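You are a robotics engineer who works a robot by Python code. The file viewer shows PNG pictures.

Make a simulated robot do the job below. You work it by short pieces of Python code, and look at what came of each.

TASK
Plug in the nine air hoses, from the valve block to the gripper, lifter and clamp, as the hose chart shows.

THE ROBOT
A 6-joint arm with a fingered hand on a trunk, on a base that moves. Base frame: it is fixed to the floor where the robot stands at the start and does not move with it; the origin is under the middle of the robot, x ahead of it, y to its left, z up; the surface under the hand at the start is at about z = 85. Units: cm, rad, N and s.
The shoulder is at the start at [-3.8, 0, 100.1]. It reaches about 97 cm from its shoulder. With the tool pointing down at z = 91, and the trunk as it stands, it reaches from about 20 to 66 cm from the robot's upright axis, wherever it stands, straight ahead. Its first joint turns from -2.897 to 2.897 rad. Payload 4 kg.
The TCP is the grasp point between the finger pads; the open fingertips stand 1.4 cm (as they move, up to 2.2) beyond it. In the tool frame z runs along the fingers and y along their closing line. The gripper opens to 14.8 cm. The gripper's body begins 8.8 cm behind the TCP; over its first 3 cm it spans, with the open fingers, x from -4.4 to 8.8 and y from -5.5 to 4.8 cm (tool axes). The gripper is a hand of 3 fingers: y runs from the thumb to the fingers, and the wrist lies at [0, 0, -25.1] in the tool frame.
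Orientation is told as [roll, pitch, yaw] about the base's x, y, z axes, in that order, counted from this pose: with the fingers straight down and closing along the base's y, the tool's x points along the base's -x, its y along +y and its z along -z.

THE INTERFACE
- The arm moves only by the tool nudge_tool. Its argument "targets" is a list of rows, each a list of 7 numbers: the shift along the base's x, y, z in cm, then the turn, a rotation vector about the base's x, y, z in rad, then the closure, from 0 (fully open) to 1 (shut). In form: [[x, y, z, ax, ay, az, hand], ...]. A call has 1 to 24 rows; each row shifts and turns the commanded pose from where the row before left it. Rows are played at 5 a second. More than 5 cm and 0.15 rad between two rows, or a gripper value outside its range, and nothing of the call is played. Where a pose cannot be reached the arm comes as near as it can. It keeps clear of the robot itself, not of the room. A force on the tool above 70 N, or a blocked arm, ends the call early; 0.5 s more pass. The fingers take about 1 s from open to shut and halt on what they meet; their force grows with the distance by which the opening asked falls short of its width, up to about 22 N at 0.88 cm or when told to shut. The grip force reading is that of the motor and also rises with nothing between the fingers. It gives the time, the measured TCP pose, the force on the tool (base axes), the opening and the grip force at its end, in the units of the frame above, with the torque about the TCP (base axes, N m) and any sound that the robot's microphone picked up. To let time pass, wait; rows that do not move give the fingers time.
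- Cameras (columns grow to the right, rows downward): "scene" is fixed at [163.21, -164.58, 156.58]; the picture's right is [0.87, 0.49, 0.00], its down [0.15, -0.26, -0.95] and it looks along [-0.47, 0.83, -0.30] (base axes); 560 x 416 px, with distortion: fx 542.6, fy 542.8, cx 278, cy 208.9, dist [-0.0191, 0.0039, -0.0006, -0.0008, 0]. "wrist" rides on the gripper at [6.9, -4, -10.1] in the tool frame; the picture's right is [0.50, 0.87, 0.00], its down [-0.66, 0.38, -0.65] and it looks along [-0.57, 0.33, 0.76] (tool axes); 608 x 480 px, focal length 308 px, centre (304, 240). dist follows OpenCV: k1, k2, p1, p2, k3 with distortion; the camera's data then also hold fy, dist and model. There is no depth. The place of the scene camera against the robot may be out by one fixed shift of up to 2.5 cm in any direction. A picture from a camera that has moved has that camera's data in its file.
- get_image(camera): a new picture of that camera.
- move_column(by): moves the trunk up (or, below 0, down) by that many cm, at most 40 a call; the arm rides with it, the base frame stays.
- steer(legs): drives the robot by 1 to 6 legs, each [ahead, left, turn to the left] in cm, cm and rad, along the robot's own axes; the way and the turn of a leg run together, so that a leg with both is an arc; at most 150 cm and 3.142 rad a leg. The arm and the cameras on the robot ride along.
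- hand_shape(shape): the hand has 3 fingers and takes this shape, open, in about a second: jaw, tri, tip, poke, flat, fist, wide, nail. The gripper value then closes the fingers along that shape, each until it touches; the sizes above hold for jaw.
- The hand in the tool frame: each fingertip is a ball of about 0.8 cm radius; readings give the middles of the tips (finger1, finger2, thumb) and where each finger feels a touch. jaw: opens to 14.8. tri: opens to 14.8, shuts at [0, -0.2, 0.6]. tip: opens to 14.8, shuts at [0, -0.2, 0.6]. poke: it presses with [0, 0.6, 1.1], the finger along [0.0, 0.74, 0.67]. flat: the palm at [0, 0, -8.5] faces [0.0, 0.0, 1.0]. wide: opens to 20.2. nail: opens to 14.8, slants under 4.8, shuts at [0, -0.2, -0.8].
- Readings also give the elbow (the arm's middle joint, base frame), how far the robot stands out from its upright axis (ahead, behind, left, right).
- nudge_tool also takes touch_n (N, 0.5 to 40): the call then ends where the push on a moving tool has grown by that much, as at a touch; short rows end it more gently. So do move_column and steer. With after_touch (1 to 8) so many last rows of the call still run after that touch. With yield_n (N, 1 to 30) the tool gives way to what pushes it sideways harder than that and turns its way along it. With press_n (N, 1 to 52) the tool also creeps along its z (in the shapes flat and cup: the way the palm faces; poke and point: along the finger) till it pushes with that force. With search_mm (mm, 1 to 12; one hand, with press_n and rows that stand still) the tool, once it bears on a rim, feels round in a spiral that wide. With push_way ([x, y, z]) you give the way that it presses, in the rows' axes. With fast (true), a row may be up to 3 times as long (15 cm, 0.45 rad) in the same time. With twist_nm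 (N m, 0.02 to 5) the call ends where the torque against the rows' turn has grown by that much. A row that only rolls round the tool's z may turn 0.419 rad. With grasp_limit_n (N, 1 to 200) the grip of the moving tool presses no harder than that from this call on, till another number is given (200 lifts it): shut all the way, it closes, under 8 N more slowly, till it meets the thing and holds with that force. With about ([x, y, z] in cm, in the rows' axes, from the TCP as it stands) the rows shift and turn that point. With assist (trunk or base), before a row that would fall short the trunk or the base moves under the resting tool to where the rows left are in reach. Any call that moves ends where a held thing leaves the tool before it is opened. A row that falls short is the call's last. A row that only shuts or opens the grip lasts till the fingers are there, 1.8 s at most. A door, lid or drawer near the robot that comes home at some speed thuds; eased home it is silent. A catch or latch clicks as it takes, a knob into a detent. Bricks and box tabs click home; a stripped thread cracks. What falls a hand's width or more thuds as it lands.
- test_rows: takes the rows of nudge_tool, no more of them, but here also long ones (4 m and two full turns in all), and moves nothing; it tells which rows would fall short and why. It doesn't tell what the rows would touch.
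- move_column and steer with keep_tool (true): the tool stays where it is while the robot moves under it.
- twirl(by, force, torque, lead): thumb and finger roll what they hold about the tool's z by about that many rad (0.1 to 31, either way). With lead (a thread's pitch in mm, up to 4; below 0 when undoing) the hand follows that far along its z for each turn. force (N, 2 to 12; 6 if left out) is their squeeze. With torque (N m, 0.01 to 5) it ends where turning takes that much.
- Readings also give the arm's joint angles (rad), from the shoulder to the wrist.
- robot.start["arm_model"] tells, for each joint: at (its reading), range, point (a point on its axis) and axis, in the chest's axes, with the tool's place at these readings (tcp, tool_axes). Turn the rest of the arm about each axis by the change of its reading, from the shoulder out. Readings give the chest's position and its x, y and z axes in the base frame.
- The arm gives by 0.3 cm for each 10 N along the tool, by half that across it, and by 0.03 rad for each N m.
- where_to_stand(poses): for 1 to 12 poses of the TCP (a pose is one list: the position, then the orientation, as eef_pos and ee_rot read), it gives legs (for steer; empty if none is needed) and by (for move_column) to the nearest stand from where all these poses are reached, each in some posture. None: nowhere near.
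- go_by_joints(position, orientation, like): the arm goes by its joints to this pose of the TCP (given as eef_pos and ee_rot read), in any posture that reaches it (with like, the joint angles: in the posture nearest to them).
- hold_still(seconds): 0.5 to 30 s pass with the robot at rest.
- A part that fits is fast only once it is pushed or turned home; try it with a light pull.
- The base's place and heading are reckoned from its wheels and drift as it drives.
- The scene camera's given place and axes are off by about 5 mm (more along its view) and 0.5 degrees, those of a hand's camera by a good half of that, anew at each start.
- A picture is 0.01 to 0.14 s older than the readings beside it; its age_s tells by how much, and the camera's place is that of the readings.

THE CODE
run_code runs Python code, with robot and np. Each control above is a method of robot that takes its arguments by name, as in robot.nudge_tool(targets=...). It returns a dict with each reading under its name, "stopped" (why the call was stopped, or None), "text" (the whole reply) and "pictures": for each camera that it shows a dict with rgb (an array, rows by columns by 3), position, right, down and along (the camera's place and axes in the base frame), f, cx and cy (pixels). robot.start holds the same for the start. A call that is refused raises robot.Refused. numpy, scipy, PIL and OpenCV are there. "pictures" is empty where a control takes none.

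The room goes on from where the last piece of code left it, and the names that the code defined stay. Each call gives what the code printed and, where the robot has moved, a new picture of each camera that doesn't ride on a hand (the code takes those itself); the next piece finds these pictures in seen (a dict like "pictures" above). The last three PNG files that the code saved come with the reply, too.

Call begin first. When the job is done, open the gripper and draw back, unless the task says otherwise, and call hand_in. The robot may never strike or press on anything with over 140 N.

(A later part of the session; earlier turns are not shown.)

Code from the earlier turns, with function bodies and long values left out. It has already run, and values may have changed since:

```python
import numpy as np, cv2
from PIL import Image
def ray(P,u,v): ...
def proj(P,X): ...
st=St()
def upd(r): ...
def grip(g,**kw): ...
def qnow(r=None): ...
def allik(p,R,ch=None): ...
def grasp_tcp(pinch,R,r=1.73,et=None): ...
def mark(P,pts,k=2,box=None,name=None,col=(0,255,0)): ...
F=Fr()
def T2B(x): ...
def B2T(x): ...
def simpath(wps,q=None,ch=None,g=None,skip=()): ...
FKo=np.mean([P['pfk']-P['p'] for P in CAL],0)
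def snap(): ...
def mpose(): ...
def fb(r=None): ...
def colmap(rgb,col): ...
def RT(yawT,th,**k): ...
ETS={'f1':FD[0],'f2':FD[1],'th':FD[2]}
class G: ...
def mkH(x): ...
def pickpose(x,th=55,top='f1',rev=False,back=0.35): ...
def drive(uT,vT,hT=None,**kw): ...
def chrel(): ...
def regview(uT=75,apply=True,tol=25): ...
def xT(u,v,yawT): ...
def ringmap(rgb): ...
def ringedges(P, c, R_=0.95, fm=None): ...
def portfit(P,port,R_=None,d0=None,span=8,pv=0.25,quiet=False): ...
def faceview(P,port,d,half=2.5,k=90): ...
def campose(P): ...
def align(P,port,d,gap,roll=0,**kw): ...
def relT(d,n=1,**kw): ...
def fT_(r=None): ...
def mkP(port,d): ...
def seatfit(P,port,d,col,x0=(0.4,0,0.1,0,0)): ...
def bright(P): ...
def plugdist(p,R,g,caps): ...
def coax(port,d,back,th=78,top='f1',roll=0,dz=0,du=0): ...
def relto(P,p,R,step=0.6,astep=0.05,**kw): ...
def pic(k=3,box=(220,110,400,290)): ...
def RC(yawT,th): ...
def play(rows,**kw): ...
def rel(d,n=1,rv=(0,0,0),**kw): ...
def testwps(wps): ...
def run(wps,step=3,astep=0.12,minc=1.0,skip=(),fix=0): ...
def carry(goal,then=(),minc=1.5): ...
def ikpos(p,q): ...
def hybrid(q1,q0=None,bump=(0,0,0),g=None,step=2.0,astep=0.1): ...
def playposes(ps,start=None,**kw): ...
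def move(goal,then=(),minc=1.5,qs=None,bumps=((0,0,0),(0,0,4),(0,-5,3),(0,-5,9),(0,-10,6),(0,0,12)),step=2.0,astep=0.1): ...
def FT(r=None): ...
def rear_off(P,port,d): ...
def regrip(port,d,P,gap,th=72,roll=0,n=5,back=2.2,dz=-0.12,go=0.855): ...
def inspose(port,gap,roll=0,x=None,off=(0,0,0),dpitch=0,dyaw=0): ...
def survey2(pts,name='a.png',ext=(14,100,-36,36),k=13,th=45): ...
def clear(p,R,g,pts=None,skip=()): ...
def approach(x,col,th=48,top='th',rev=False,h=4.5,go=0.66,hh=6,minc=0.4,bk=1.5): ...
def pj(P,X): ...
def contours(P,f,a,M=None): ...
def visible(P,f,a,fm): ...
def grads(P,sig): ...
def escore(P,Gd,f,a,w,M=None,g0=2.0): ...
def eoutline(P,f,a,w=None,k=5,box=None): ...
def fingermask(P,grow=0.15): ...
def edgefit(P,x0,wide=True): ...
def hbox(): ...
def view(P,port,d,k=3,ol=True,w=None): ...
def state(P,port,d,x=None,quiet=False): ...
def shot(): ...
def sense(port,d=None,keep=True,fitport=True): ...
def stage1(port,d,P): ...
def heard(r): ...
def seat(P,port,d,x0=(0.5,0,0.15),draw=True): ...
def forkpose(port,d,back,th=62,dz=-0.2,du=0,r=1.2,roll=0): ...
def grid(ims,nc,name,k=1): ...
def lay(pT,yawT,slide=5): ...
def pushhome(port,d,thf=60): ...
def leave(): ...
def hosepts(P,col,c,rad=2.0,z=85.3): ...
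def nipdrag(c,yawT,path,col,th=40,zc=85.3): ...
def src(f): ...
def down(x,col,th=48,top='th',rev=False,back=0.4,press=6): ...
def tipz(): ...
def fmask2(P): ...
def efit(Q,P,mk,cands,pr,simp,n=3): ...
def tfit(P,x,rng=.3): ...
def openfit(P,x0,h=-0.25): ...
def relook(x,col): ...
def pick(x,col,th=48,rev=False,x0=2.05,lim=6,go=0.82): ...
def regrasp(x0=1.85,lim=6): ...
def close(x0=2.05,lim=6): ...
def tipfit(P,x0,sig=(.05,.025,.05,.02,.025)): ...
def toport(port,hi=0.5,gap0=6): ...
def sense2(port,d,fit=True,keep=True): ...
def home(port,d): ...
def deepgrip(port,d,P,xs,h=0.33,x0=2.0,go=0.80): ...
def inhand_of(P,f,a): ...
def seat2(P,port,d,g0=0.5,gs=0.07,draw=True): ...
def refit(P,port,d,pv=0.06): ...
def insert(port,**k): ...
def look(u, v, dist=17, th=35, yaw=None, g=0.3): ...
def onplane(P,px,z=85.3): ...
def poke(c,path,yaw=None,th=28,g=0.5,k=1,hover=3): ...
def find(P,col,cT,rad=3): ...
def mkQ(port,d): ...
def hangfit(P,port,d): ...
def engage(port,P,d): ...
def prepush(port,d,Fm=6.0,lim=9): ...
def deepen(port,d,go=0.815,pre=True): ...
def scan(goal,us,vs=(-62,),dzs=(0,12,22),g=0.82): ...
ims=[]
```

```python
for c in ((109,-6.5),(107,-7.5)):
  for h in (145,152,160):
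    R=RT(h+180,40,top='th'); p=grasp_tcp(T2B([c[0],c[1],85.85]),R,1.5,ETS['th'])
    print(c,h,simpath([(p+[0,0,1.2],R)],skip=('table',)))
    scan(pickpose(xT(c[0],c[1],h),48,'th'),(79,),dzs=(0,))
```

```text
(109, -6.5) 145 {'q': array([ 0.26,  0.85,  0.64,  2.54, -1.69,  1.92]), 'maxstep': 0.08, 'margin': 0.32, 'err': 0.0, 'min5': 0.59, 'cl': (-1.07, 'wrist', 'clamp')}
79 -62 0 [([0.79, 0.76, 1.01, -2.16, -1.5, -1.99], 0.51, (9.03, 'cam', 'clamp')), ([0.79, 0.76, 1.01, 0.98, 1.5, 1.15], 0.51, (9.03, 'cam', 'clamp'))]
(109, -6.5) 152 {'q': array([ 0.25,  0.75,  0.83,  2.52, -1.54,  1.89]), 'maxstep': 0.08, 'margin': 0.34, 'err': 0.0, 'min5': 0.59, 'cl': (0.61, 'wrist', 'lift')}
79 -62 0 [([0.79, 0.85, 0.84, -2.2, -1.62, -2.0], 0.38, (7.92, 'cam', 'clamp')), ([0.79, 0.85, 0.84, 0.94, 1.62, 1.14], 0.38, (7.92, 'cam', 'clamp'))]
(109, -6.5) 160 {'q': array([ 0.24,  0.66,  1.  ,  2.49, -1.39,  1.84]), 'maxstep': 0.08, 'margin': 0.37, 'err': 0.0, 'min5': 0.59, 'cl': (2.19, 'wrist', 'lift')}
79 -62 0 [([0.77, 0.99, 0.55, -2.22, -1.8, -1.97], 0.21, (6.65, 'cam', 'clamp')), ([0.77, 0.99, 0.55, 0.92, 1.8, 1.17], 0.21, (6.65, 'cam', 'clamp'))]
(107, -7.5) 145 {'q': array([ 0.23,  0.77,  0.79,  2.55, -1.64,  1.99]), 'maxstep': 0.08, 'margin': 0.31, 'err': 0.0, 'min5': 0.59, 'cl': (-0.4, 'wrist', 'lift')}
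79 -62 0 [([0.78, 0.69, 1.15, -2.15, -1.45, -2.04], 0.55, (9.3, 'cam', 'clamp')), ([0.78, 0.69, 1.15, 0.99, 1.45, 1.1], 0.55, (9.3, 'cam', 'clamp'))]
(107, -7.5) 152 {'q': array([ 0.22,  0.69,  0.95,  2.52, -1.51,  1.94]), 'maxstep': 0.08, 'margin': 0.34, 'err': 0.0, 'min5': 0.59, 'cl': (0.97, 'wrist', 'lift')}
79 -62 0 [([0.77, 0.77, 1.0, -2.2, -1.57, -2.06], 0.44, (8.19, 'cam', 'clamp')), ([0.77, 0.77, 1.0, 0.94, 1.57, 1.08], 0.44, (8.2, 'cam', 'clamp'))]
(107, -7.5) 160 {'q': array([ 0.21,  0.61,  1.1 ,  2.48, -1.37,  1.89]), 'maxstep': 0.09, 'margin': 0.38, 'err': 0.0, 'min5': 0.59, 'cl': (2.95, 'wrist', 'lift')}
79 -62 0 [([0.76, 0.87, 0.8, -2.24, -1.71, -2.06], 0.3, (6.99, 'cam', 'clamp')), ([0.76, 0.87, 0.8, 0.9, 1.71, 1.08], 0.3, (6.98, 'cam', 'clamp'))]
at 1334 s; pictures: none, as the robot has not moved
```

```python
def put(c,hT,via=None,minc=1.5):
    R=RT(hT+(180 if G.rev else 0),G.th,top='th'); p=grasp_tcp(T2B([c[0],c[1],85.85]),R,1.5,ETS['th'])
    w=([] if via is None else via)+[(p+[0,0,1.0],R)]
    run(w,step=1.2,astep=0.08,minc=minc,skip=('table',))
    r=rel([0,0,-1.5],5,touch_n=1.5); print('down',(mpose()[0]-p).round(2)); fb()
    st.g=0.8; rel([0,0,0.1],1); rel([0,0,0],2); ims.append(mark(snap(),[],2,(200,100,420,320))); rel([0,0,5],3)
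ims=[]
p,R=mpose(); put((107,-8),159,via=[(p+F.R@np.array([-2,-4,0.]),R)])
relT([0,-5,3],3); grip(0.5); P=snap(); x=find(P,'y',(106.8,-8)); grid(ims,4,'a.png')
```

```text
down [-0.14  0.09 -0.14]
r [1.495 1.412 1.134] z [0.5  0.5  0.43] w 1.45 gf 5.6 F [-0.1, -0.2, 1.7] touch [[0.78, 0.56, 0.55], [-0.65, 0.57, 0.59], [-0.04, -0.62, 0.9]] [] stopped in row 5: the force on the tool changed by as much as was asked; the commanded pose now lies on the row's line, as far along as the tool got
T [106.76  -7.68] yawT -168.6 e 0.906
at 1345 s; pictures: scene, a.png
```

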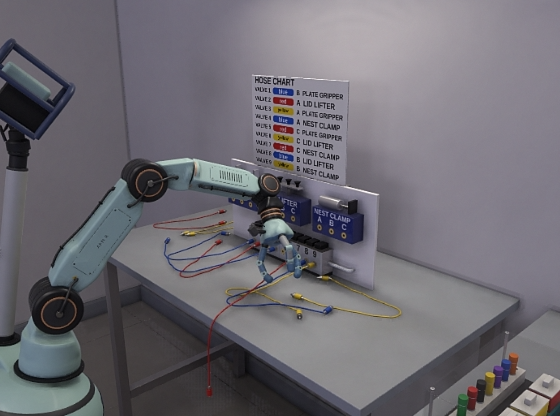

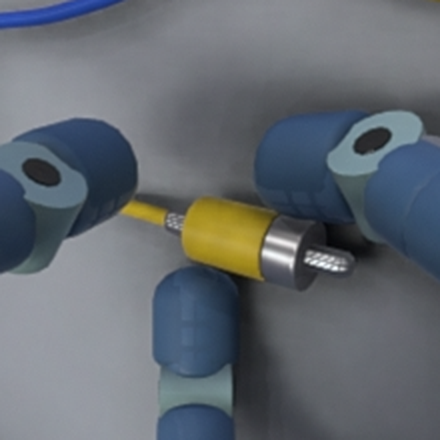

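```python
relT([0,-4,6],3)
move((T2B([86,-14,112]),RC(82,45)),step=3,astep=0.13,minc=2)
drive(79,-65); drive(115,-65,90); drive(115,-62); P=regview(95)
P=look(108,-7,22,th=45); x=find(P,'y',(106.8,-7.7)); scan(pickpose(x,48,'th'),(115,),dzs=(0,))
Image.fromarray(bright(P)['rgb']).save('b.png')
```

```text
move [ 0.18 -0.36  1.84  0.09  0.65  2.02] (13.71, 'tip0', 'table') (0, 0, 0) cost 6.0 up -0.38
robot at T [ 79.121 -65.009] 89.5 [51.6, 31.7, 35.6, 26.0] None
robot at T [115.258 -64.899] 90.2 [51.7, 31.7, 35.7, 26.0] None
robot at T [115.269 -62.02 ] 90.3 [51.7, 31.7, 35.6, 26.0] None
register n 11 shift at panel [-0.65 -0.48  0.  ] dz -0.001 dyaw 0.43 rms 0.11
move [-0.14 -0.16  2.15 -0.17  0.14  2.24] (4.13, 'tip1', 'table') (0, 0, 0) cost 4.7 up -0.71
T [106.79  -7.76] yawT -169.4 e 1.242
115 -62 0 [([0.18, 0.57, 1.26, -2.34, -1.51, -2.18], 0.5, (3.98, 'cam', 'clamp')), ([0.18, 0.57, 1.26, 0.81, 1.51, 0.96], 0.5, (3.98, 'cam', 'clamp'))]
at 1372 s; pictures: scene, b.png
```

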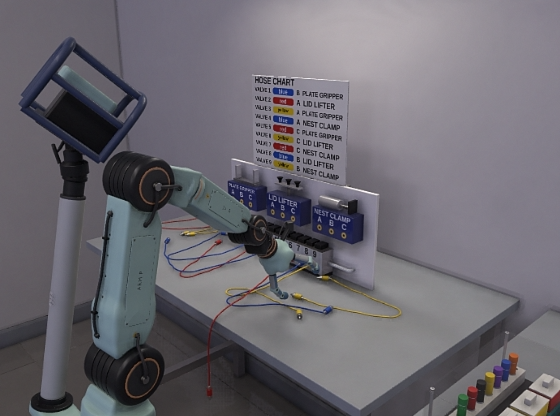

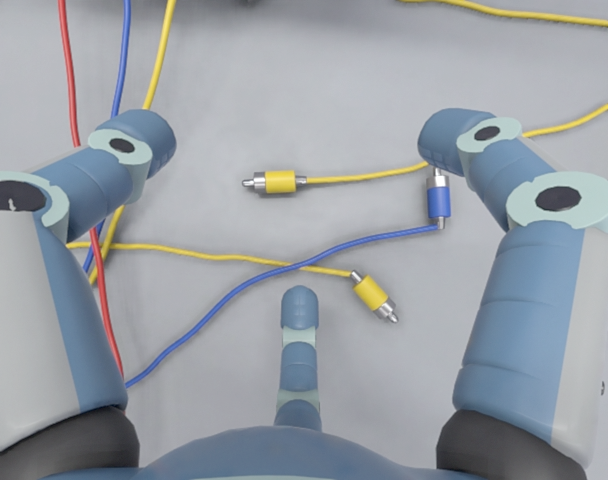

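```python
pick.__defaults__=(48,False,1.92,5,0.82)
ims=[]
try: x,e=approach(x,'y'); pick(x,'y')
finally: grid(ims,4,'a.png')
```

```text
move [0.27 0.57 1.02 0.8  1.74 1.07] (3.85, 'cam', 'clamp') (0, 0, 0) cost 6.2 up -0.67
T [106.8   -7.72] yawT -168.1 e 0.016
T [106.81  -7.68] yawT -168.6 e 1.447
  hover fit [-0.  -0.1 -0. ] 1.35
  touch at [-0.04  0.01  0.19] [[1.67, 1.53, 1.43], None, None]
  open fit [ 1.9  -0.08 -0.23 -0.   -0.  ] 1.32
  closed 1.48 4.0 [ 0.2 -0.3  2.2] [-0.01 -0.12 -0.19]
r [1.532 1.354 1.17 ] z [0.51 0.52 0.37] w 1.51 gf 4.6 F [-0.3, -0.2, 0.0] touch [[0.79, 0.54, 0.6], [-0.73, 0.6, 0.57], [0.11, -0.54, 0.88]] [] None
   inhand [ 2.171 -0.062  0.038 -0.01  -0.009] 128
at 1391 s; pictures: scene, a.png
```

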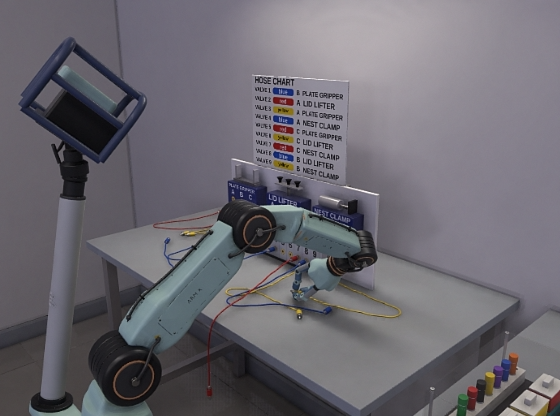

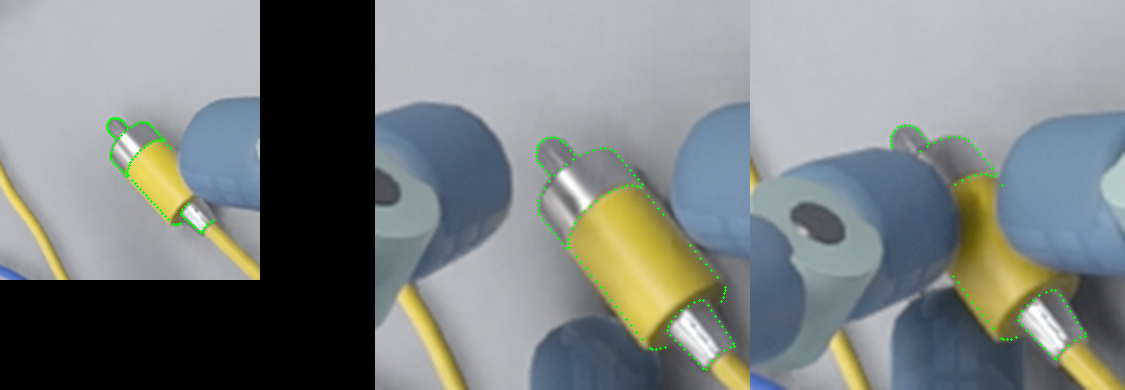

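```python
ims=[]; relT([0,-2,7],4)
try: d=insert('v6',hi=2.5,gap0=8)
finally: grid(ims,4,'a.png',0.8)
```

```text
move [-0.62  0.25  1.72  1.87 -0.55  1.54] (5.84, 'tip0', 'table') (0, 0, 0) cost 5.3 up -0.62
r [1.495 1.366 0.98 ] z [0.5  0.56 0.46] w 1.54 gf 4.8 F [-0.1, -0.3, -0.3] touch [[0.78, 0.63, 0.47], [-0.75, 0.55, 0.57], [-0.02, -0.5, 0.83]] [] None
   inhand [ 2.183 -0.044  0.052  0.014 -0.001] 101
   port v6 d [0.123 0.189 0.183] R 0.95 {'v6': 36} rms 0.005
   gap 2.57 tip 0.07 -0.08 rear 0.12 -0.04 yaw 0.8 pitch -0.8 | d [0.12 0.19 0.18] x [ 2.2  -0.05 -0.05  0.02 -0.02] s 92 F [ 0.2 -0.3  0.5]
   gap 2.08 tip -0.01 0.02 rear -0.01 0.04 yaw 0.1 pitch -0.3 | d [0.1  0.18 0.15] x [ 2.21 -0.05 -0.05  0.03 -0.02] s 93 F [ 0.4  0.2 -0.8]
   gap 1.29 tip -0.05 -0.04 rear -0.04 -0.05 yaw 0.1 pitch 0.2 | d [0.08 0.18 0.22] x [ 2.21 -0.05 -0.05  0.03 -0.02] s 93 F [ 0.   0.3 -0.4]
   gap 0.77 tip 0.07 0.01 rear 0.08 0.00 yaw 0.2 pitch 0.2 | d [0.03 0.18 0.06] x [ 2.21 -0.05 -0.05  0.03 -0.02] s 93 F [-0.3 -0.6  0.1]
   gap 0.67 tip 0.02 -0.03 rear 0.02 -0.03 yaw 0.1 pitch -0.0 | d [0.1  0.17 0.11] x [ 2.21 -0.05 -0.05  0.03 -0.02] s 93 F [-0.1 -2.8  0.1]
   prepush [[-0.4, -3.1, 0.2], [0.4, -5.2, 0.8], [0.0, -7.2, 1.6]]
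   gap 0.51 tip -0.10 0.26 rear -0.01 0.09 yaw 1.7 pitch 3.2 | d [0.1  0.17 0.11] x [ 2.09 -0.02 -0.    0.05  0.04] s 63 F [ 0.  -7.2  1.6]
   seat v6: gap 0.56 yaw 2.6 pitch -0.8 off -0.03 -0.00 score 120/101 inhand [ 2.25 -0.09  0.11  0.07 -0.03]
   seat v6: gap 0.57 yaw 2.6 pitch -1.8 off -0.01 -0.02 score 111/98 inhand [ 2.3  -0.03  0.21  0.03 -0.02]
r [1.445 1.525 1.24 ] z [0.57 0.58 0.42] w 1.37 gf 9.1 F [-0.9, -1.1, 0.0] touch [[0.66, 0.58, 0.48], [-0.72, 0.59, 0.5], [0.0, -0.72, 0.78]] [] None
   gap 0.48 tip -0.01 0.22 rear 0.11 0.09 yaw 2.3 pitch 2.3 | d [0.14 0.14 0.07] x [2.38 0.03 0.21 0.02 0.05] s 76 F [-0.2 -1.6 -0.2]
   gap 0.50 tip 0.01 0.15 rear -0.01 0.13 yaw -0.3 pitch 0.4 | d [0.07 0.14 0.11] x [2.41 0.02 0.2  0.01 0.05] s 77 F [1.2 1.2 0.8]
   push [[1, -4, 2], [1, -6, 0], [1, -10, 2], [0, -14, 2], [0, -12, 3], ['heard: snap']] [0.08 0.63 0.02] None
   pull [-1.0, 2.7]
   seat v6: gap 0.12 yaw 2.4 pitch -4.2 off -0.03 0.02 score 108/92
['v1', 'v2', 'v4', 'v6', 'v7', 'v8', 'v9']
at 1429 s; pictures: scene, a.png
```

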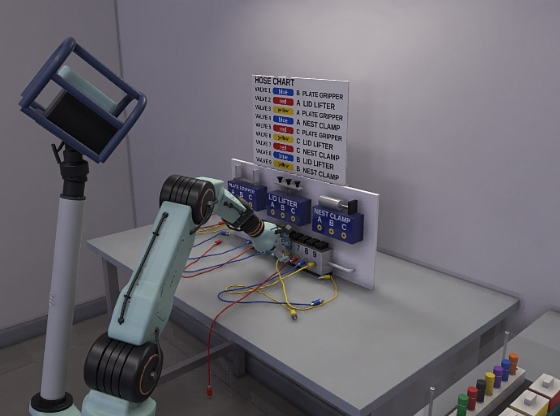

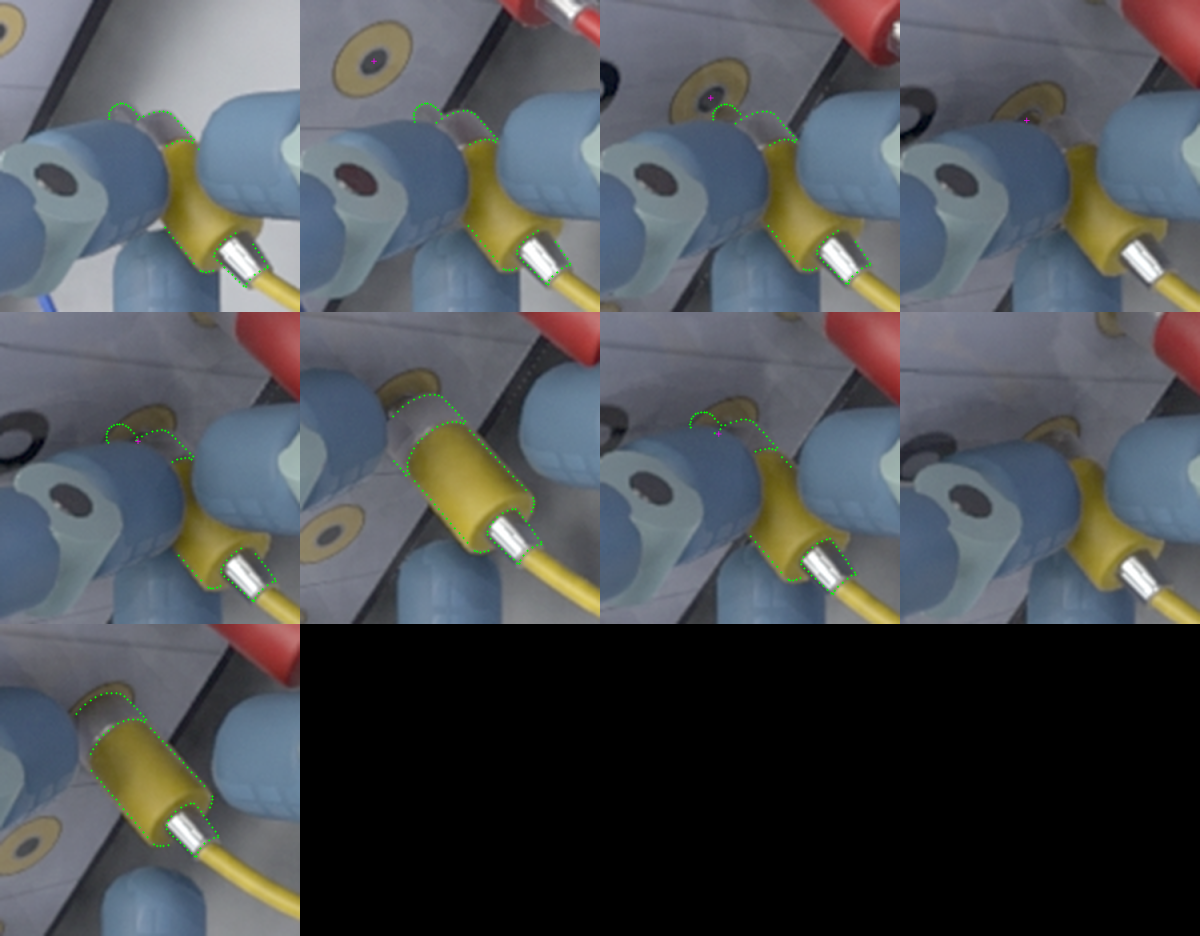

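```python
leave(); relT([0,-5,8],3)
Ps=survey2([(88,-13,107),(108,-13,106)],ext=(72,132,-36,16),k=20)
P=look(104,0,20,th=48,yaw=110); Image.fromarray(bright(P)['rgb']).resize((1216,960),Image.BICUBIC).save('b.png')
```

```text
move [-0.58 -0.12  1.76 -0.25  0.54  2.26] (11.24, 'tip2', 'lift') (0, 0, 0) cost 5.6 up -0.41
move [-0.18 -0.31  1.96 -0.08  0.48  2.15] (12.61, 'tip0', 'clamp') (0, 0, 0) cost 1.1 up -0.7
b T [112.89  -6.99] yawT 76.4 e 0.107
y T [113.12 -15.83] yawT -29.7 e 0.016
Traceback (most recent call last):
  File "code161", line 3, in <module>
    P=look(104,0,20,th=48,yaw=110); Image.fromarray(bright(P)['rgb']).resize((1216,960),Image.BICUBIC).save('b.png')
  File "code138", line 8, in look
    move((pt,R),step=3,astep=0.13,minc=2)
    ~~~~^^^^^^^^^^^^^^^^^^^^^^^^^^^^^^^^^
  File "code72", line 39, in move
    assert opts,'no move'
           ^^^^
AssertionError: no move
at 1441 s; pictures: scene, a.png
```

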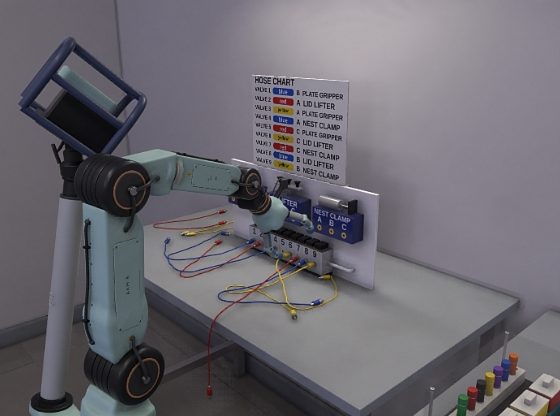

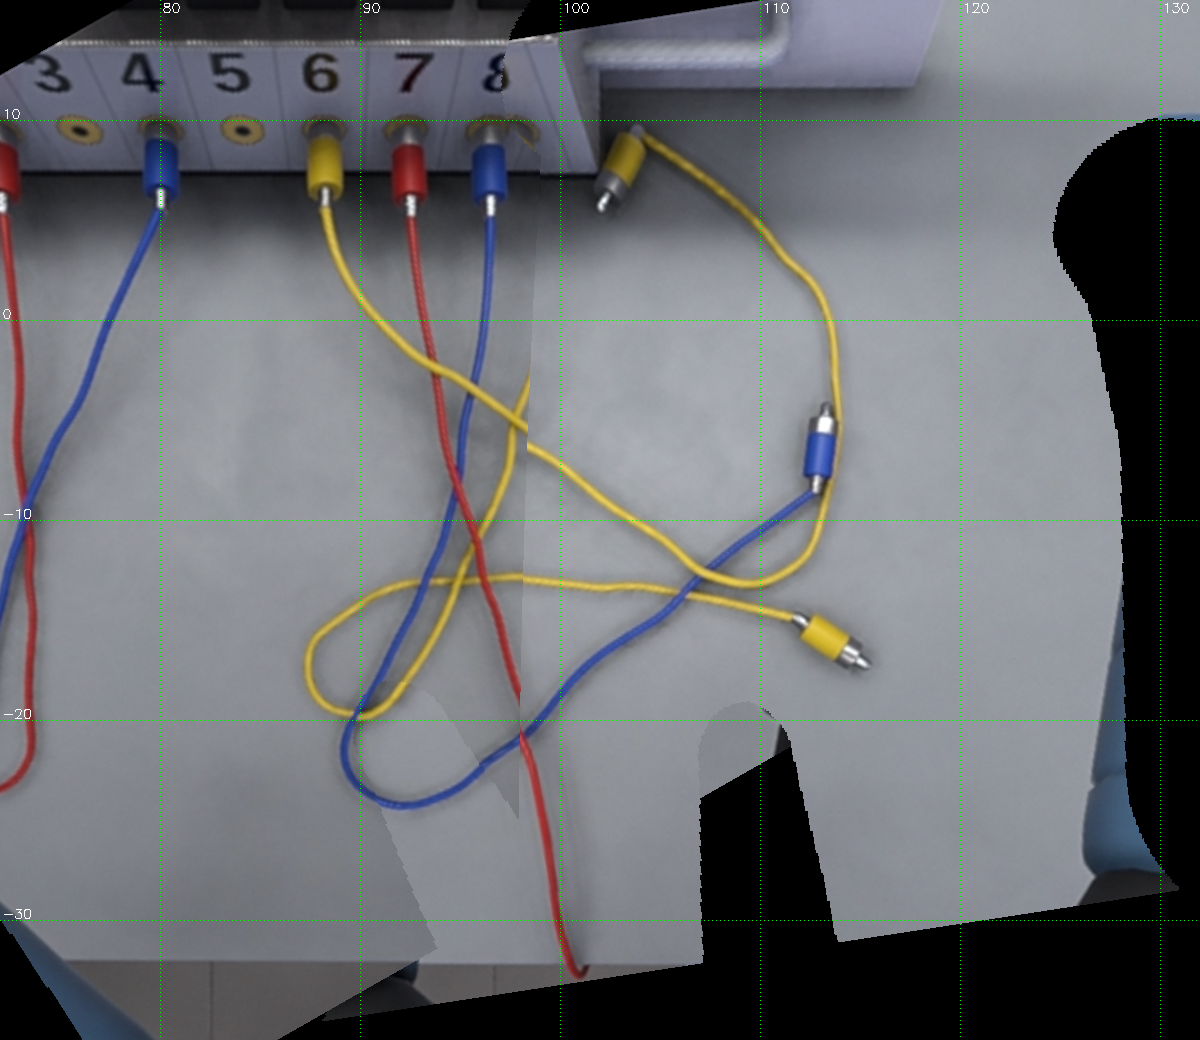

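```python
move((T2B([112,-14,112]),RC(92,45)),step=3,astep=0.13,minc=2)
drive(115,-65); drive(45,-65,90); drive(45,-59); P=regview(72)
Ps=survey2([(60,-12,107),(38,-8,106),(34,10,106)],ext=(14,90,-36,36),k=14)
```

```text
move [-0.11 -0.36  1.84 -0.11  0.66  2.21] (15.82, 'tip0', 'clamp') (0, 0, 0) cost 0.5 up -0.71
robot at T [115.079 -65.095] 89.9 [52.3, 31.7, 35.6, 26.0] None
robot at T [ 43.977 -65.319] 89.8 [52.2, 31.7, 35.7, 26.0] None
robot at T [ 44.854 -58.757] 90.1 [52.2, 31.7, 35.6, 26.0] None
register n 8 shift at panel [-0.503  0.253  0.   ] dz 0.131 dyaw 0.82 rms 0.18
move [ 0.36 -0.32  1.95  0.18  0.52  1.97] (12.46, 'tip2', 'grip') (0, 0, 0) cost 3.5 up -0.71
move [-0.17 -0.27  1.92 -0.09  0.48  2.16] (12.37, 'tip0', 'grip') (0, 0, 0) cost 1.1 up -0.71
move [-0.19  0.23  1.26 -0.07  0.64  2.13] (9.39, 'tip0', 'panel') (0, 0, 0) cost 1.4 up -0.71
b T [ 42.67 -11.24] yawT 135.7 e 0.036
r T [40.37 15.  ] yawT 86.9 e 0.016
r T [28.17 24.15] yawT 84.0 e 0.014
r T [56.52  1.35] yawT 108.1 e 0.021
at 1466 s; pictures: scene, a.png
```

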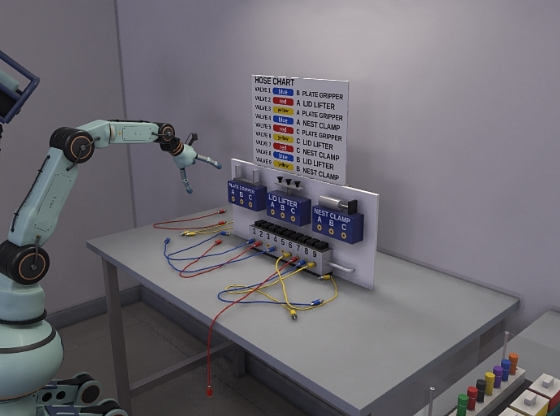

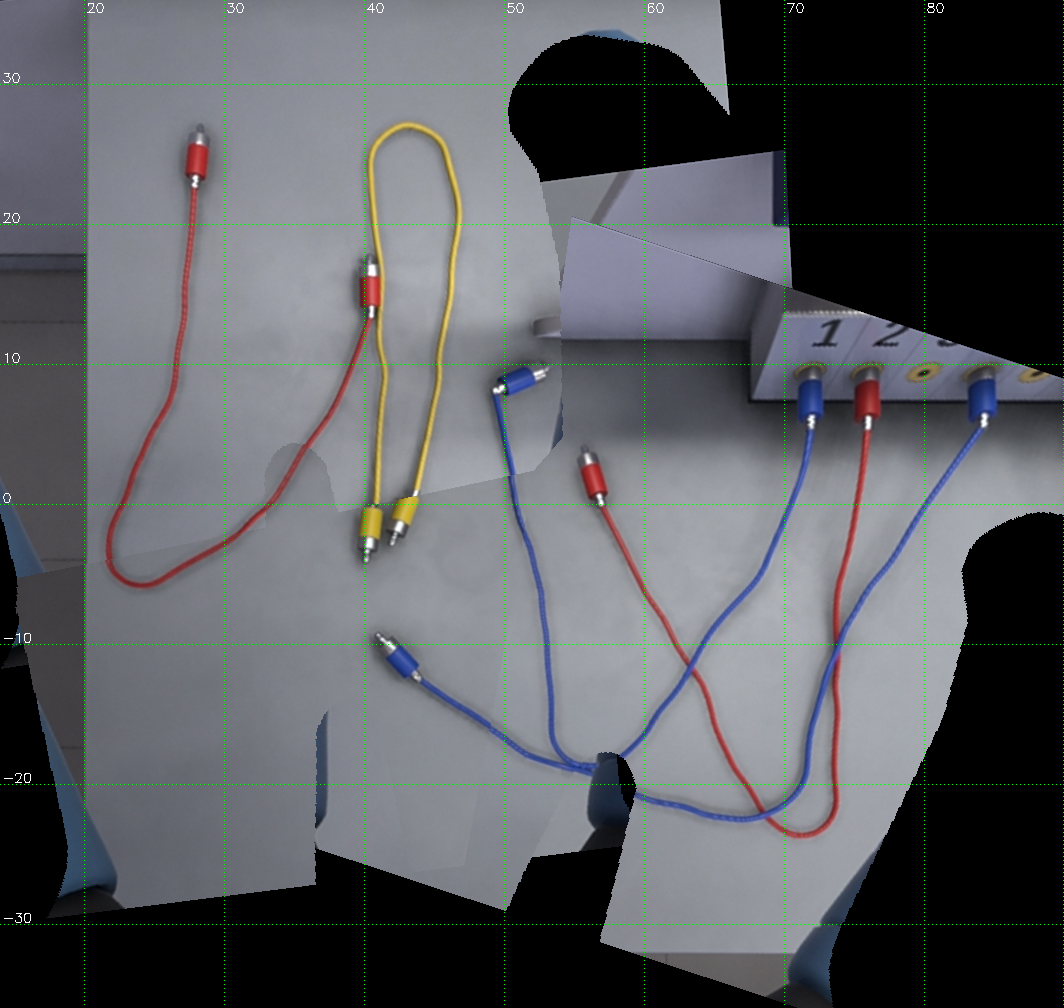

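```python
x=xT(28.17,24.15,84.0); scan(pickpose(x,48,'th'),(45,50),vs=(-59,),dzs=(0,10))
def hp(u,v,z,h,th):
    R=RT(h,th,top='th'); return grasp_tcp(T2B([u,v,z]),R,1.5,ETS['th']),R
pg,Rg=pickpose(x,48,'th')
for q in allik(pg+FKo,Rg):
    print('start',q.round(2))
    for w in [hp(28,22,92,84,48),hp(28,12,108,78,55),hp(28,3,124,70,65),hp(29,-4,142,65,75),hp(45,-6,143,60,75),hp(63,-4,143,60,75),hp(64,-18,127,50,65),hp(72,-24,116,50,55),hp(82,-19,105,75,48),hp(84.7,-3,92,90,48)]:
        sp=simpath([w],q=q,g=0.9); q=sp['q']; print('  ',sp)
```

```text
45 -59 0 [([-0.3, 0.9, 0.63, 2.58, -0.66, 0.67], 0.28, (11.86, 'tip2', 'wall')), ([-0.3, 0.9, 0.63, -0.56, 0.66, -2.47], 0.54, (11.85, 'tip2', 'wall'))]
45 -59 10 [([-0.29, 1.0, 0.73, 2.42, -0.5, 0.87], 0.44, (11.85, 'tip2', 'wall')), ([-0.29, 1.0, 0.73, -0.72, 0.5, -2.27], 0.69, (11.86, 'tip2', 'wall'))]
50 -59 0 [([-0.37, 1.07, 0.3, 2.6, -0.83, 0.64], 0.26, (11.85, 'tip2', 'wall')), ([-0.37, 1.07, 0.3, -0.54, 0.83, -2.5], 0.27, (11.86, 'tip2', 'wall'))]
50 -59 10 [([-0.36, 1.1, 0.52, 2.45, -0.62, 0.85], 0.42, (11.86, 'tip2', 'wall')), ([-0.36, 1.1, 0.52, -0.69, 0.62, -2.3], 0.49, (11.85, 'tip2', 'wall'))]
start [-0.3   0.86  0.72  2.56 -0.62  0.71]
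   {'q': array([-0.32,  0.74,  0.77,  2.58, -0.68,  0.68]), 'maxstep': 0.03, 'margin': 0.28, 'err': 0.0, 'min5': 0.63, 'cl': (1.38, 'tip0', 'table')}
   {'q': array([-0.45,  0.33,  1.14,  2.27, -0.78,  1.01]), 'maxstep': 0.05, 'margin': 0.32, 'err': 0.0, 'min5': 0.67, 'cl': (7.66, 'tip0', 'table')}
   {'q': array([-0.66,  0.14,  1.11,  2.01, -1.1 ,  1.15]), 'maxstep': 0.03, 'margin': 0.62, 'err': 0.0, 'min5': 0.8, 'cl': (18.46, 'cam', 'panel')}
   {'q': array([-0.89,  0.23,  0.55,  1.8 , -1.42,  0.85]), 'maxstep': 0.08, 'margin': 0.52, 'err': 0.0, 'min5': 1.13, 'cl': (24.04, 'arm', 'table')}
   {'q': array([-0.54, -0.09,  0.93,  1.99, -1.23,  0.86]), 'maxstep': 0.06, 'margin': 0.41, 'err': 0.0, 'min5': 1.23, 'cl': (23.81, 'tip2', 'chart')}
   {'q': array([ 0.25, -0.09,  0.9 ,  2.81, -0.85,  0.35]), 'maxstep': 0.08, 'margin': 0.05, 'err': 0.0, 'min5': 0.85, 'cl': (14.0, 'tip1', 'chart')}
   {'q': array([ 0.28, -0.52,  1.73,  2.6 , -0.71,  0.67]), 'maxstep': 0.08, 'margin': -0.02, 'err': 0.0, 'min5': 0.71, 'cl': (15.23, 'tip1', 'chart')}
   {'q': array([ 0.83, -0.51,  1.97,  3.51, -0.59, -0.25]), 'maxstep': 0.1, 'margin': -0.65, 'err': 0.0, 'min5': 0.58, 'cl': (26.67, 'tip1', 'gtop')}
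   {'q': array([ 1.07, -0.04,  1.81,  4.2 , -0.86, -1.31]), 'maxstep': 0.16, 'margin': -1.34, 'err': 0.0, 'min5': 0.6, 'cl': (19.19, 'tip1', 'table')}
   {'q': array([ 0.84,  0.44,  1.45,  4.3 , -0.8 , -1.52]), 'maxstep': 0.04, 'margin': -1.44, 'err': 0.0, 'min5': 0.79, 'cl': (6.19, 'tip1', 'table')}
start [-0.3   0.86  0.72 -0.58  0.62 -2.44]
   {'q': array([-0.31,  0.74,  0.77, -0.56,  0.68, -2.47]), 'maxstep': 0.03, 'margin': 0.54, 'err': 0.0, 'min5': 0.63, 'cl': (1.38, 'tip0', 'table')}
   {'q': array([-0.45,  0.33,  1.14, -0.87,  0.78, -2.13]), 'maxstep': 0.05, 'margin': 0.57, 'err': 0.0, 'min5': 0.67, 'cl': (7.62, 'tip1', 'table')}
   {'q': array([-0.66,  0.14,  1.11, -1.13,  1.1 , -1.99]), 'maxstep': 0.03, 'margin': 0.64, 'err': 0.0, 'min5': 0.8, 'cl': (18.47, 'cam', 'panel')}
   {'q': array([-0.89,  0.23,  0.55, -1.34,  1.42, -2.29]), 'maxstep': 0.08, 'margin': 0.52, 'err': 0.0, 'min5': 1.13, 'cl': (24.04, 'arm', 'table')}
   {'q': array([-0.54, -0.09,  0.92, -1.15,  1.23, -2.29]), 'maxstep': 0.06, 'margin': 0.41, 'err': 0.0, 'min5': 1.23, 'cl': (23.81, 'tip2', 'chart')}
   {'q': array([ 0.25, -0.08,  0.9 , -0.33,  0.85, -2.79]), 'maxstep': 0.08, 'margin': 0.21, 'err': 0.0, 'min5': 0.85, 'cl': (14.0, 'tip1', 'chart')}
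   {'q': array([ 0.28, -0.52,  1.73, -0.54,  0.71, -2.48]), 'maxstep': 0.08, 'margin': -0.02, 'err': 0.0, 'min5': 0.71, 'cl': (14.77, 'tip1', 'chart')}
   {'q': array([ 0.83, -0.51,  1.97,  0.37,  0.59, -3.39]), 'maxstep': 0.1, 'margin': -0.39, 'err': 0.0, 'min5': 0.58, 'cl': (26.66, 'tip1', 'gtop')}
   {'q': array([ 1.07, -0.04,  1.81,  1.06,  0.86, -4.46]), 'maxstep': 0.16, 'margin': -1.45, 'err': 0.0, 'min5': 0.6, 'cl': (19.19, 'tip1', 'table')}
   {'q': array([ 0.84,  0.44,  1.45,  1.16,  0.8 , -4.66]), 'maxstep': 0.04, 'margin': -1.66, 'err': 0.0, 'min5': 0.79, 'cl': (6.19, 'tip1', 'table')}
at 1466 s; pictures: none, as the robot has not moved
```

```python
relT([0,-8,2],3)
r=upd(robot.move_column(by=13)); print(r['stopped'],r['trunk travel left (down, up)'],B2T(mpose()[0]))
ims=[]
x=xT(28.17,24.15,84.0)
try: x,e=approach(x,'r',hh=4); pick(x,'r')
finally: grid(ims,4,'a.png')
```

```text
None [-21.3, 10.4] [ 33.908   2.162 120.934]
move [-0.31  0.82  1.06  2.26 -0.43  1.07] (6.7, 'tip1', 'table') (0, 0, 0) cost 5.9 up -0.55
T [28.2  24.01] yawT 84.6 e 0.011
T [28.22 24.01] yawT 84.5 e 1.223
  hover fit [-0.13 -0.02 -0.01] 1.03
  touch at [0.08 0.03 0.08] None
  open fit [ 1.95 -0.03 -0.27 -0.01 -0.  ] 1.09
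  closed 2.15 4.4 [-0.1 -0.5  2.9] [-0.15 -0.03 -0.29]
r [1.499 1.352 1.251] z [0.55 0.52 0.43] w 1.84 gf 5.2 F [0.0, -0.1, 0.0] touch [[0.72, 0.58, 0.58], [-0.74, 0.54, 0.53], None] [] stopped in row 4: the held thing left the tool; the commanded pose is now the measured one
   inhand [ 2.187 -0.036  0.102 -0.011 -0.017] 97
at 1495 s; pictures: scene, a.png
```

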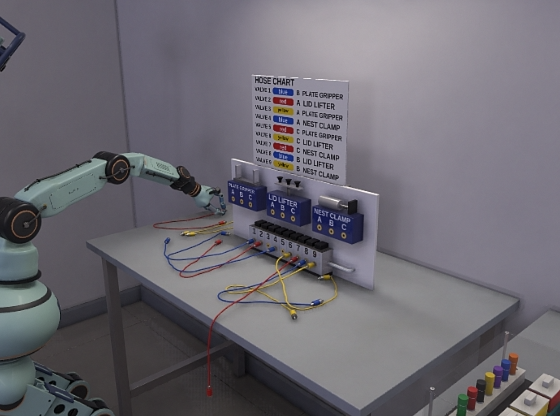

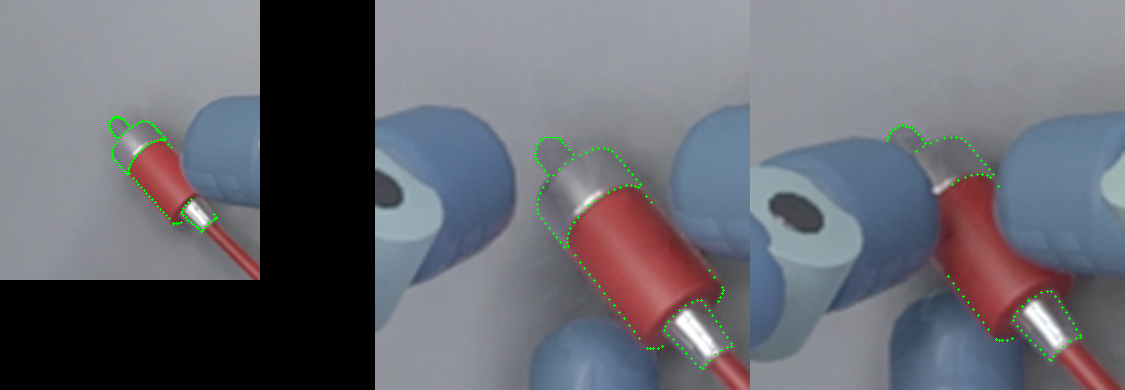

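```python
ims=[]
r=rel([0,0,2],3); fb(); shot()
assert G.x[2]>-0.15 and r['finger_force']>3
for w in [hp(28,14,106,80,55),hp(29,5,124,72,65)]:
    run([w],step=2,astep=0.08); fb(); shot(); assert G.x[2]>-0.2
grid(ims,4,'a.png')
```

```text
r [1.499 1.352 1.251] z [0.55 0.52 0.43] w 1.84 gf 5.2 F [-0.4, -0.2, -0.2] touch [[0.69, 0.61, 0.58], [-0.7, 0.56, 0.47], None] [] None
   inhand [ 2.189 -0.052  0.101 -0.002  0.003] 103
r [1.499 1.352 1.251] z [0.55 0.52 0.43] w 1.84 gf 4.8 F [-0.7, -0.2, 0.2] touch [[0.68, 0.63, 0.6], [-0.72, 0.6, 0.46], None] [] None
   inhand [ 2.189 -0.042  0.13  -0.009  0.037] 104
r [1.499 1.352 1.251] z [0.55 0.52 0.43] w 1.84 gf 4.7 F [0.7, -0.7, -0.5] touch [[0.71, 0.65, 0.6], [-0.68, 0.56, 0.53], None] [] None
   inhand [ 2.193 -0.052  0.12  -0.006  0.049] 110
at 1509 s; pictures: scene, a.png
```

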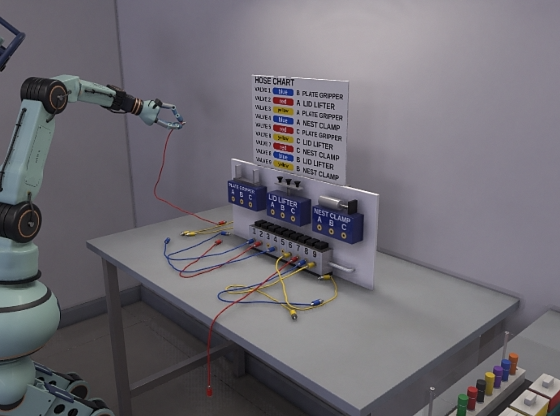

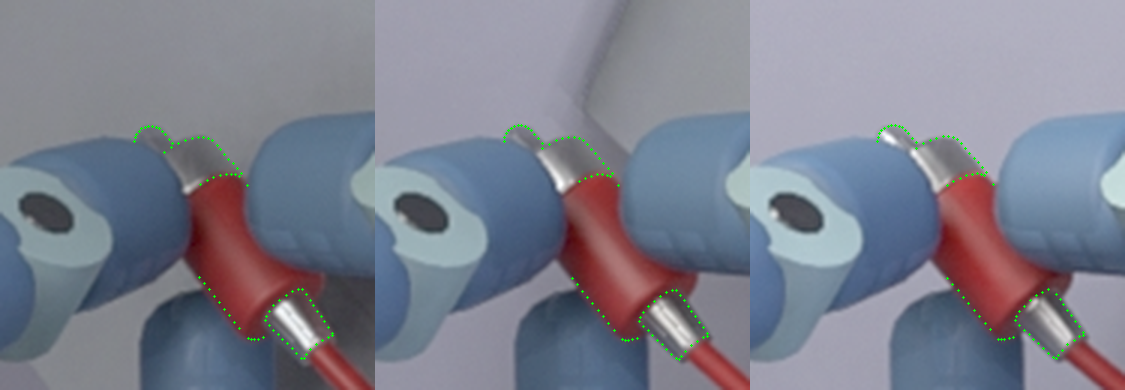

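```python
ims=[]
for w in [hp(32,5,140,70,72),hp(34,3,153,68,80)]:
    run([w],step=1.2,astep=0.08); fb(); shot(); assert G.x[2]>-0.2
upd(robot.hold_still(seconds=2))
grid(ims,4,'a.png')
```

```text
r [1.499 1.352 1.251] z [0.55 0.52 0.43] w 1.83 gf 4.9 F [-0.1, 0.5, 0.5] touch [[0.74, 0.65, 0.64], [-0.69, 0.6, 0.5], None] [] None
   inhand [ 2.226 -0.041  0.057 -0.009  0.09 ] 109
r [1.465 1.436 1.251] z [0.54 0.47 0.43] w 1.83 gf 5.2 F [0.3, 0.3, -0.4] touch [[0.72, 0.65, 0.62], [-0.73, 0.59, 0.47], None] [] None
   inhand [ 2.213 -0.037  0.071  0.011  0.127] 105
at 1522 s; pictures: scene, a.png
```

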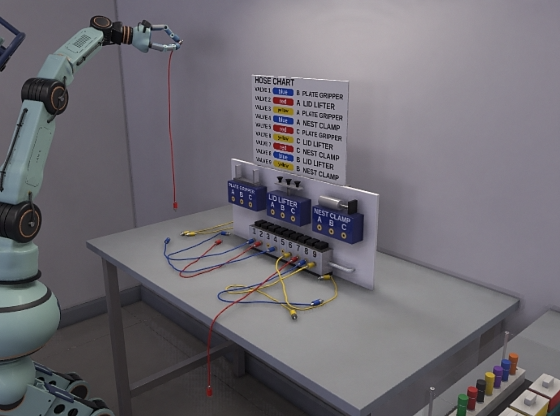

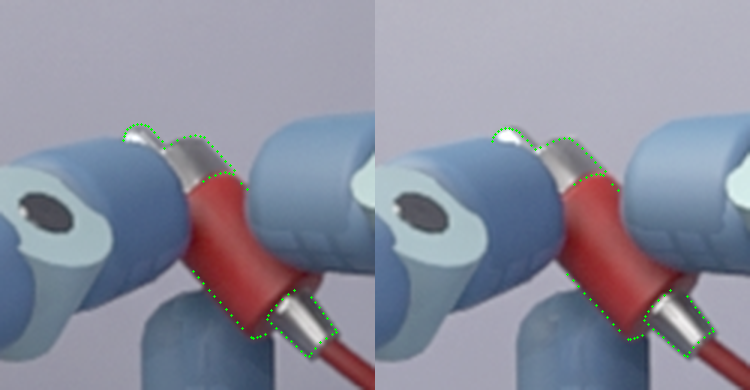

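```python
S=seen['scene']; 
def hang_tip(S,col,top,zmin=80):
    # lowest coloured pixel on the plumb line under 'top'
    cm=colmap(S['rgb'],col); zs=np.arange(top[2]-45,zmin,-0.25); best=None
    for z in zs:
        u,v=proj(S,np.array([top[0],top[1],z]))[0]; w=cm[int(v)-1:int(v)+2,int(u)-8:int(u)+9]
        best=(best or [])+[(round(z,2),round(float(w.max()),2),round(float(w.clip(0).sum()),1))]
    return best
pt,Rt=mpose(); f,a=mkH(G.x); rear=pt+Rt@(f-a*3.56); print(B2T(rear),proj(S,rear))
for px in ((175,203),(175,210)):
    d_=ray(S,*px); t=np.dot(rear[:2]-S['position'][:2],d_[:2])/np.dot(d_[:2],d_[:2]); print(B2T(S['position']+d_*t))
W=[hp(48,-1,153,62,80),hp(63,-1,153,55,80),hp(63,-1,147,55,78),hp(63,-14,134,35,68),hp(69,-21,124,22,58),hp(80,-20,113,25,50)]
q=qnow()
for w in W:
    sp=simpath([w],q=q,g=0.9); q=sp['q']; print('  ',sp)
print(testwps(W))
```

```text
[ 33.793   1.92  152.272] [[163.379  49.179]]
[34.317  2.632 94.056]
[34.22   2.501 91.171]
   {'q': array([-0.29, -0.04,  1.08,  2.07, -0.91,  0.94]), 'maxstep': 0.05, 'margin': 0.46, 'err': 0.0, 'min5': 0.91, 'cl': (19.75, 'tip0', 'chart')}
   {'q': array([ 0.11, -0.01,  1.04,  2.38, -0.72,  0.73]), 'maxstep': 0.04, 'margin': 0.45, 'err': 0.0, 'min5': 0.72, 'cl': (13.1, 'tip1', 'chart')}
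   {'q': array([ 0.11, -0.07,  1.28,  2.27, -0.63,  0.9 ]), 'maxstep': 0.05, 'margin': 0.43, 'err': 0.0, 'min5': 0.63, 'cl': (11.0, 'tip1', 'chart')}
   {'q': array([-0.04, -0.28,  1.76,  1.96, -1.  ,  1.43]), 'maxstep': 0.06, 'margin': 0.22, 'err': 0.0, 'min5': 0.65, 'cl': (11.88, 'tip1', 'chart')}
   {'q': array([ 0.16, -0.3 ,  1.96,  2.1 , -0.96,  1.51]), 'maxstep': 0.02, 'margin': 0.2, 'err': 0.0, 'min5': 0.96, 'cl': (24.26, 'tip1', 'chart')}
   {'q': array([ 0.54, -0.08,  2.  ,  2.25, -0.49,  1.3 ]), 'maxstep': 0.05, 'margin': 0.21, 'err': 0.0, 'min5': 0.49, 'cl': (24.27, 'kn1', 'ltop')}
every row is in reach
fingertips at the last pose, as now bent (base frame): [[66.8, -40.4, 113.4], [66.2, -37.8, 113.4], [67.6, -38.8, 114.9]]
at 1525 s; pictures: scene
```

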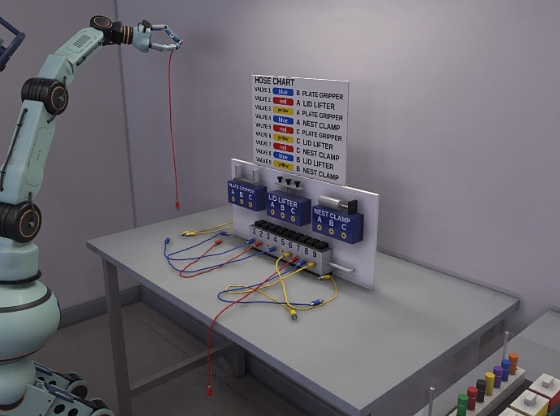

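```python
ims=[]
run([hp(48,-1,153,62,80),hp(63.5,-0.5,151,55,80)],step=1.0,astep=0.08); upd(robot.hold_still(seconds=3)); shot()
run([hp(63.5,-0.5,145,55,78),hp(63.5,-6,143,47,75),hp(63,-14,134,35,68)],step=1.0,astep=0.08); fb(); shot()
grid(ims,4,'a.png')
```

```text
inhand [ 2.248 -0.034 -0.013 -0.012  0.132] 109
r [1.374 1.436 1.251] z [0.46 0.47 0.43] w 1.83 gf 4.7 F [-1.3, 0.2, -0.4] touch [[0.7, 0.56, 0.56], [-0.75, 0.61, 0.58], None] [] None
   inhand [ 2.25  -0.006 -0.052 -0.02   0.181] 101
at 1543 s; pictures: scene, a.png
```

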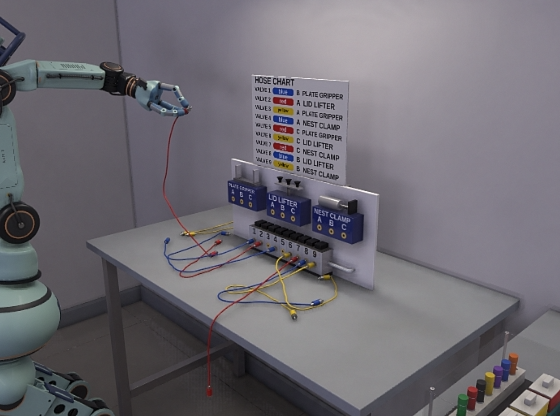

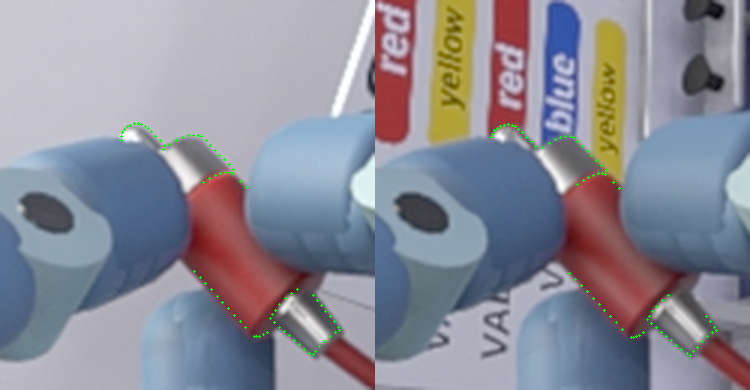

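```python
ims=[]
run([hp(69,-21,124,22,58),hp(80,-20,112,25,50)],step=2,astep=0.1); shot()
move(hp(84.5,-10,94,88,46),step=2.0,astep=0.1); fb(); shot()
grid(ims,4,'a.png'); Image.fromarray(bright(snap())['rgb']).save('b.png')
```

```text
inhand [ 2.301  0.008 -0.179  0.     0.203] 94
move [0.87 0.51 1.73 1.41 0.68 1.22] (8.41, 'tip1', 'table') (0, 0, 0) cost 3.3 up -0.64
r [1.374 1.436 1.251] z [0.46 0.47 0.43] w 1.83 gf 5.5 F [0.4, -0.2, -0.1] touch [[0.74, 0.62, 0.58], [-0.65, 0.59, 0.61], None] [] None
   inhand [ 2.245 -0.011 -0.045 -0.024  0.173] 119
at 1551 s; pictures: scene, a.png, b.png
```

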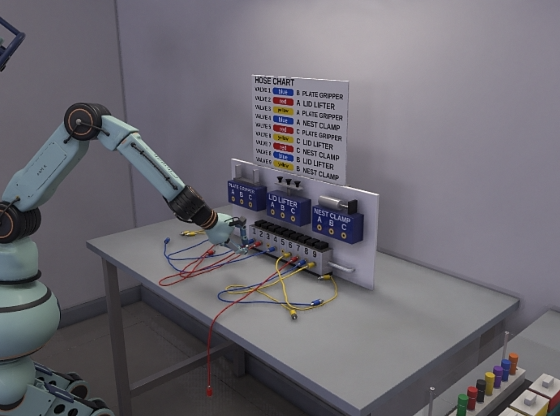

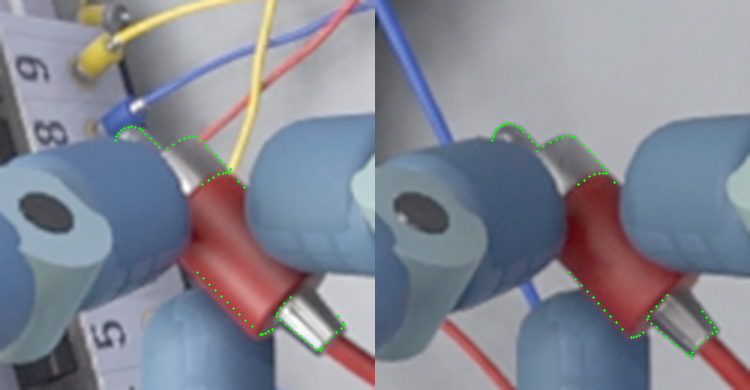

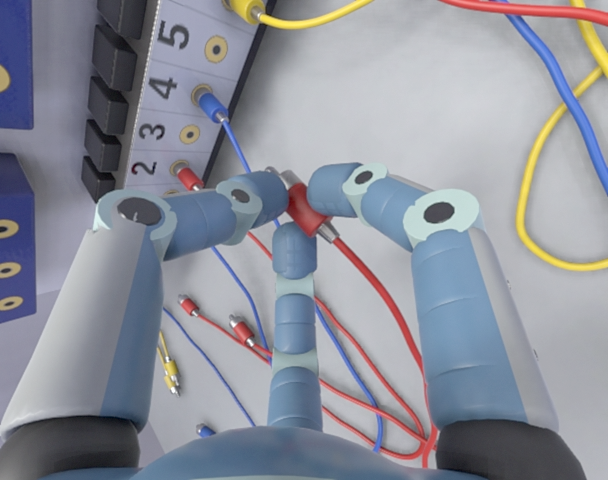

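```python
ims=[]
try: d=insert('v5',hi=1.5)
finally: grid(ims,4,'a.png',0.8)
```

```text
move [0.74 0.71 1.35 0.99 0.67 1.69] (4.65, 'tip2', 'v4') (0, 0, 0) cost 51.7 up -0.71
Traceback (most recent call last):
  File "code170", line 3, in <module>
    finally: grid(ims,4,'a.png',0.8)
             ~~~~^^^^^^^^^^^^^^^^^^^
  File "code92", line 3, in grid
    ims=list(ims); h=max(i.shape[0] for i in ims); w=max(i.shape[1] for i in ims); nc=min(nc,len(ims))
                     ~~~^^^^^^^^^^^^^^^^^^^^^^^^^
ValueError: max() iterable argument is empty
at 1551 s; pictures: none, as the robot has not moved
```

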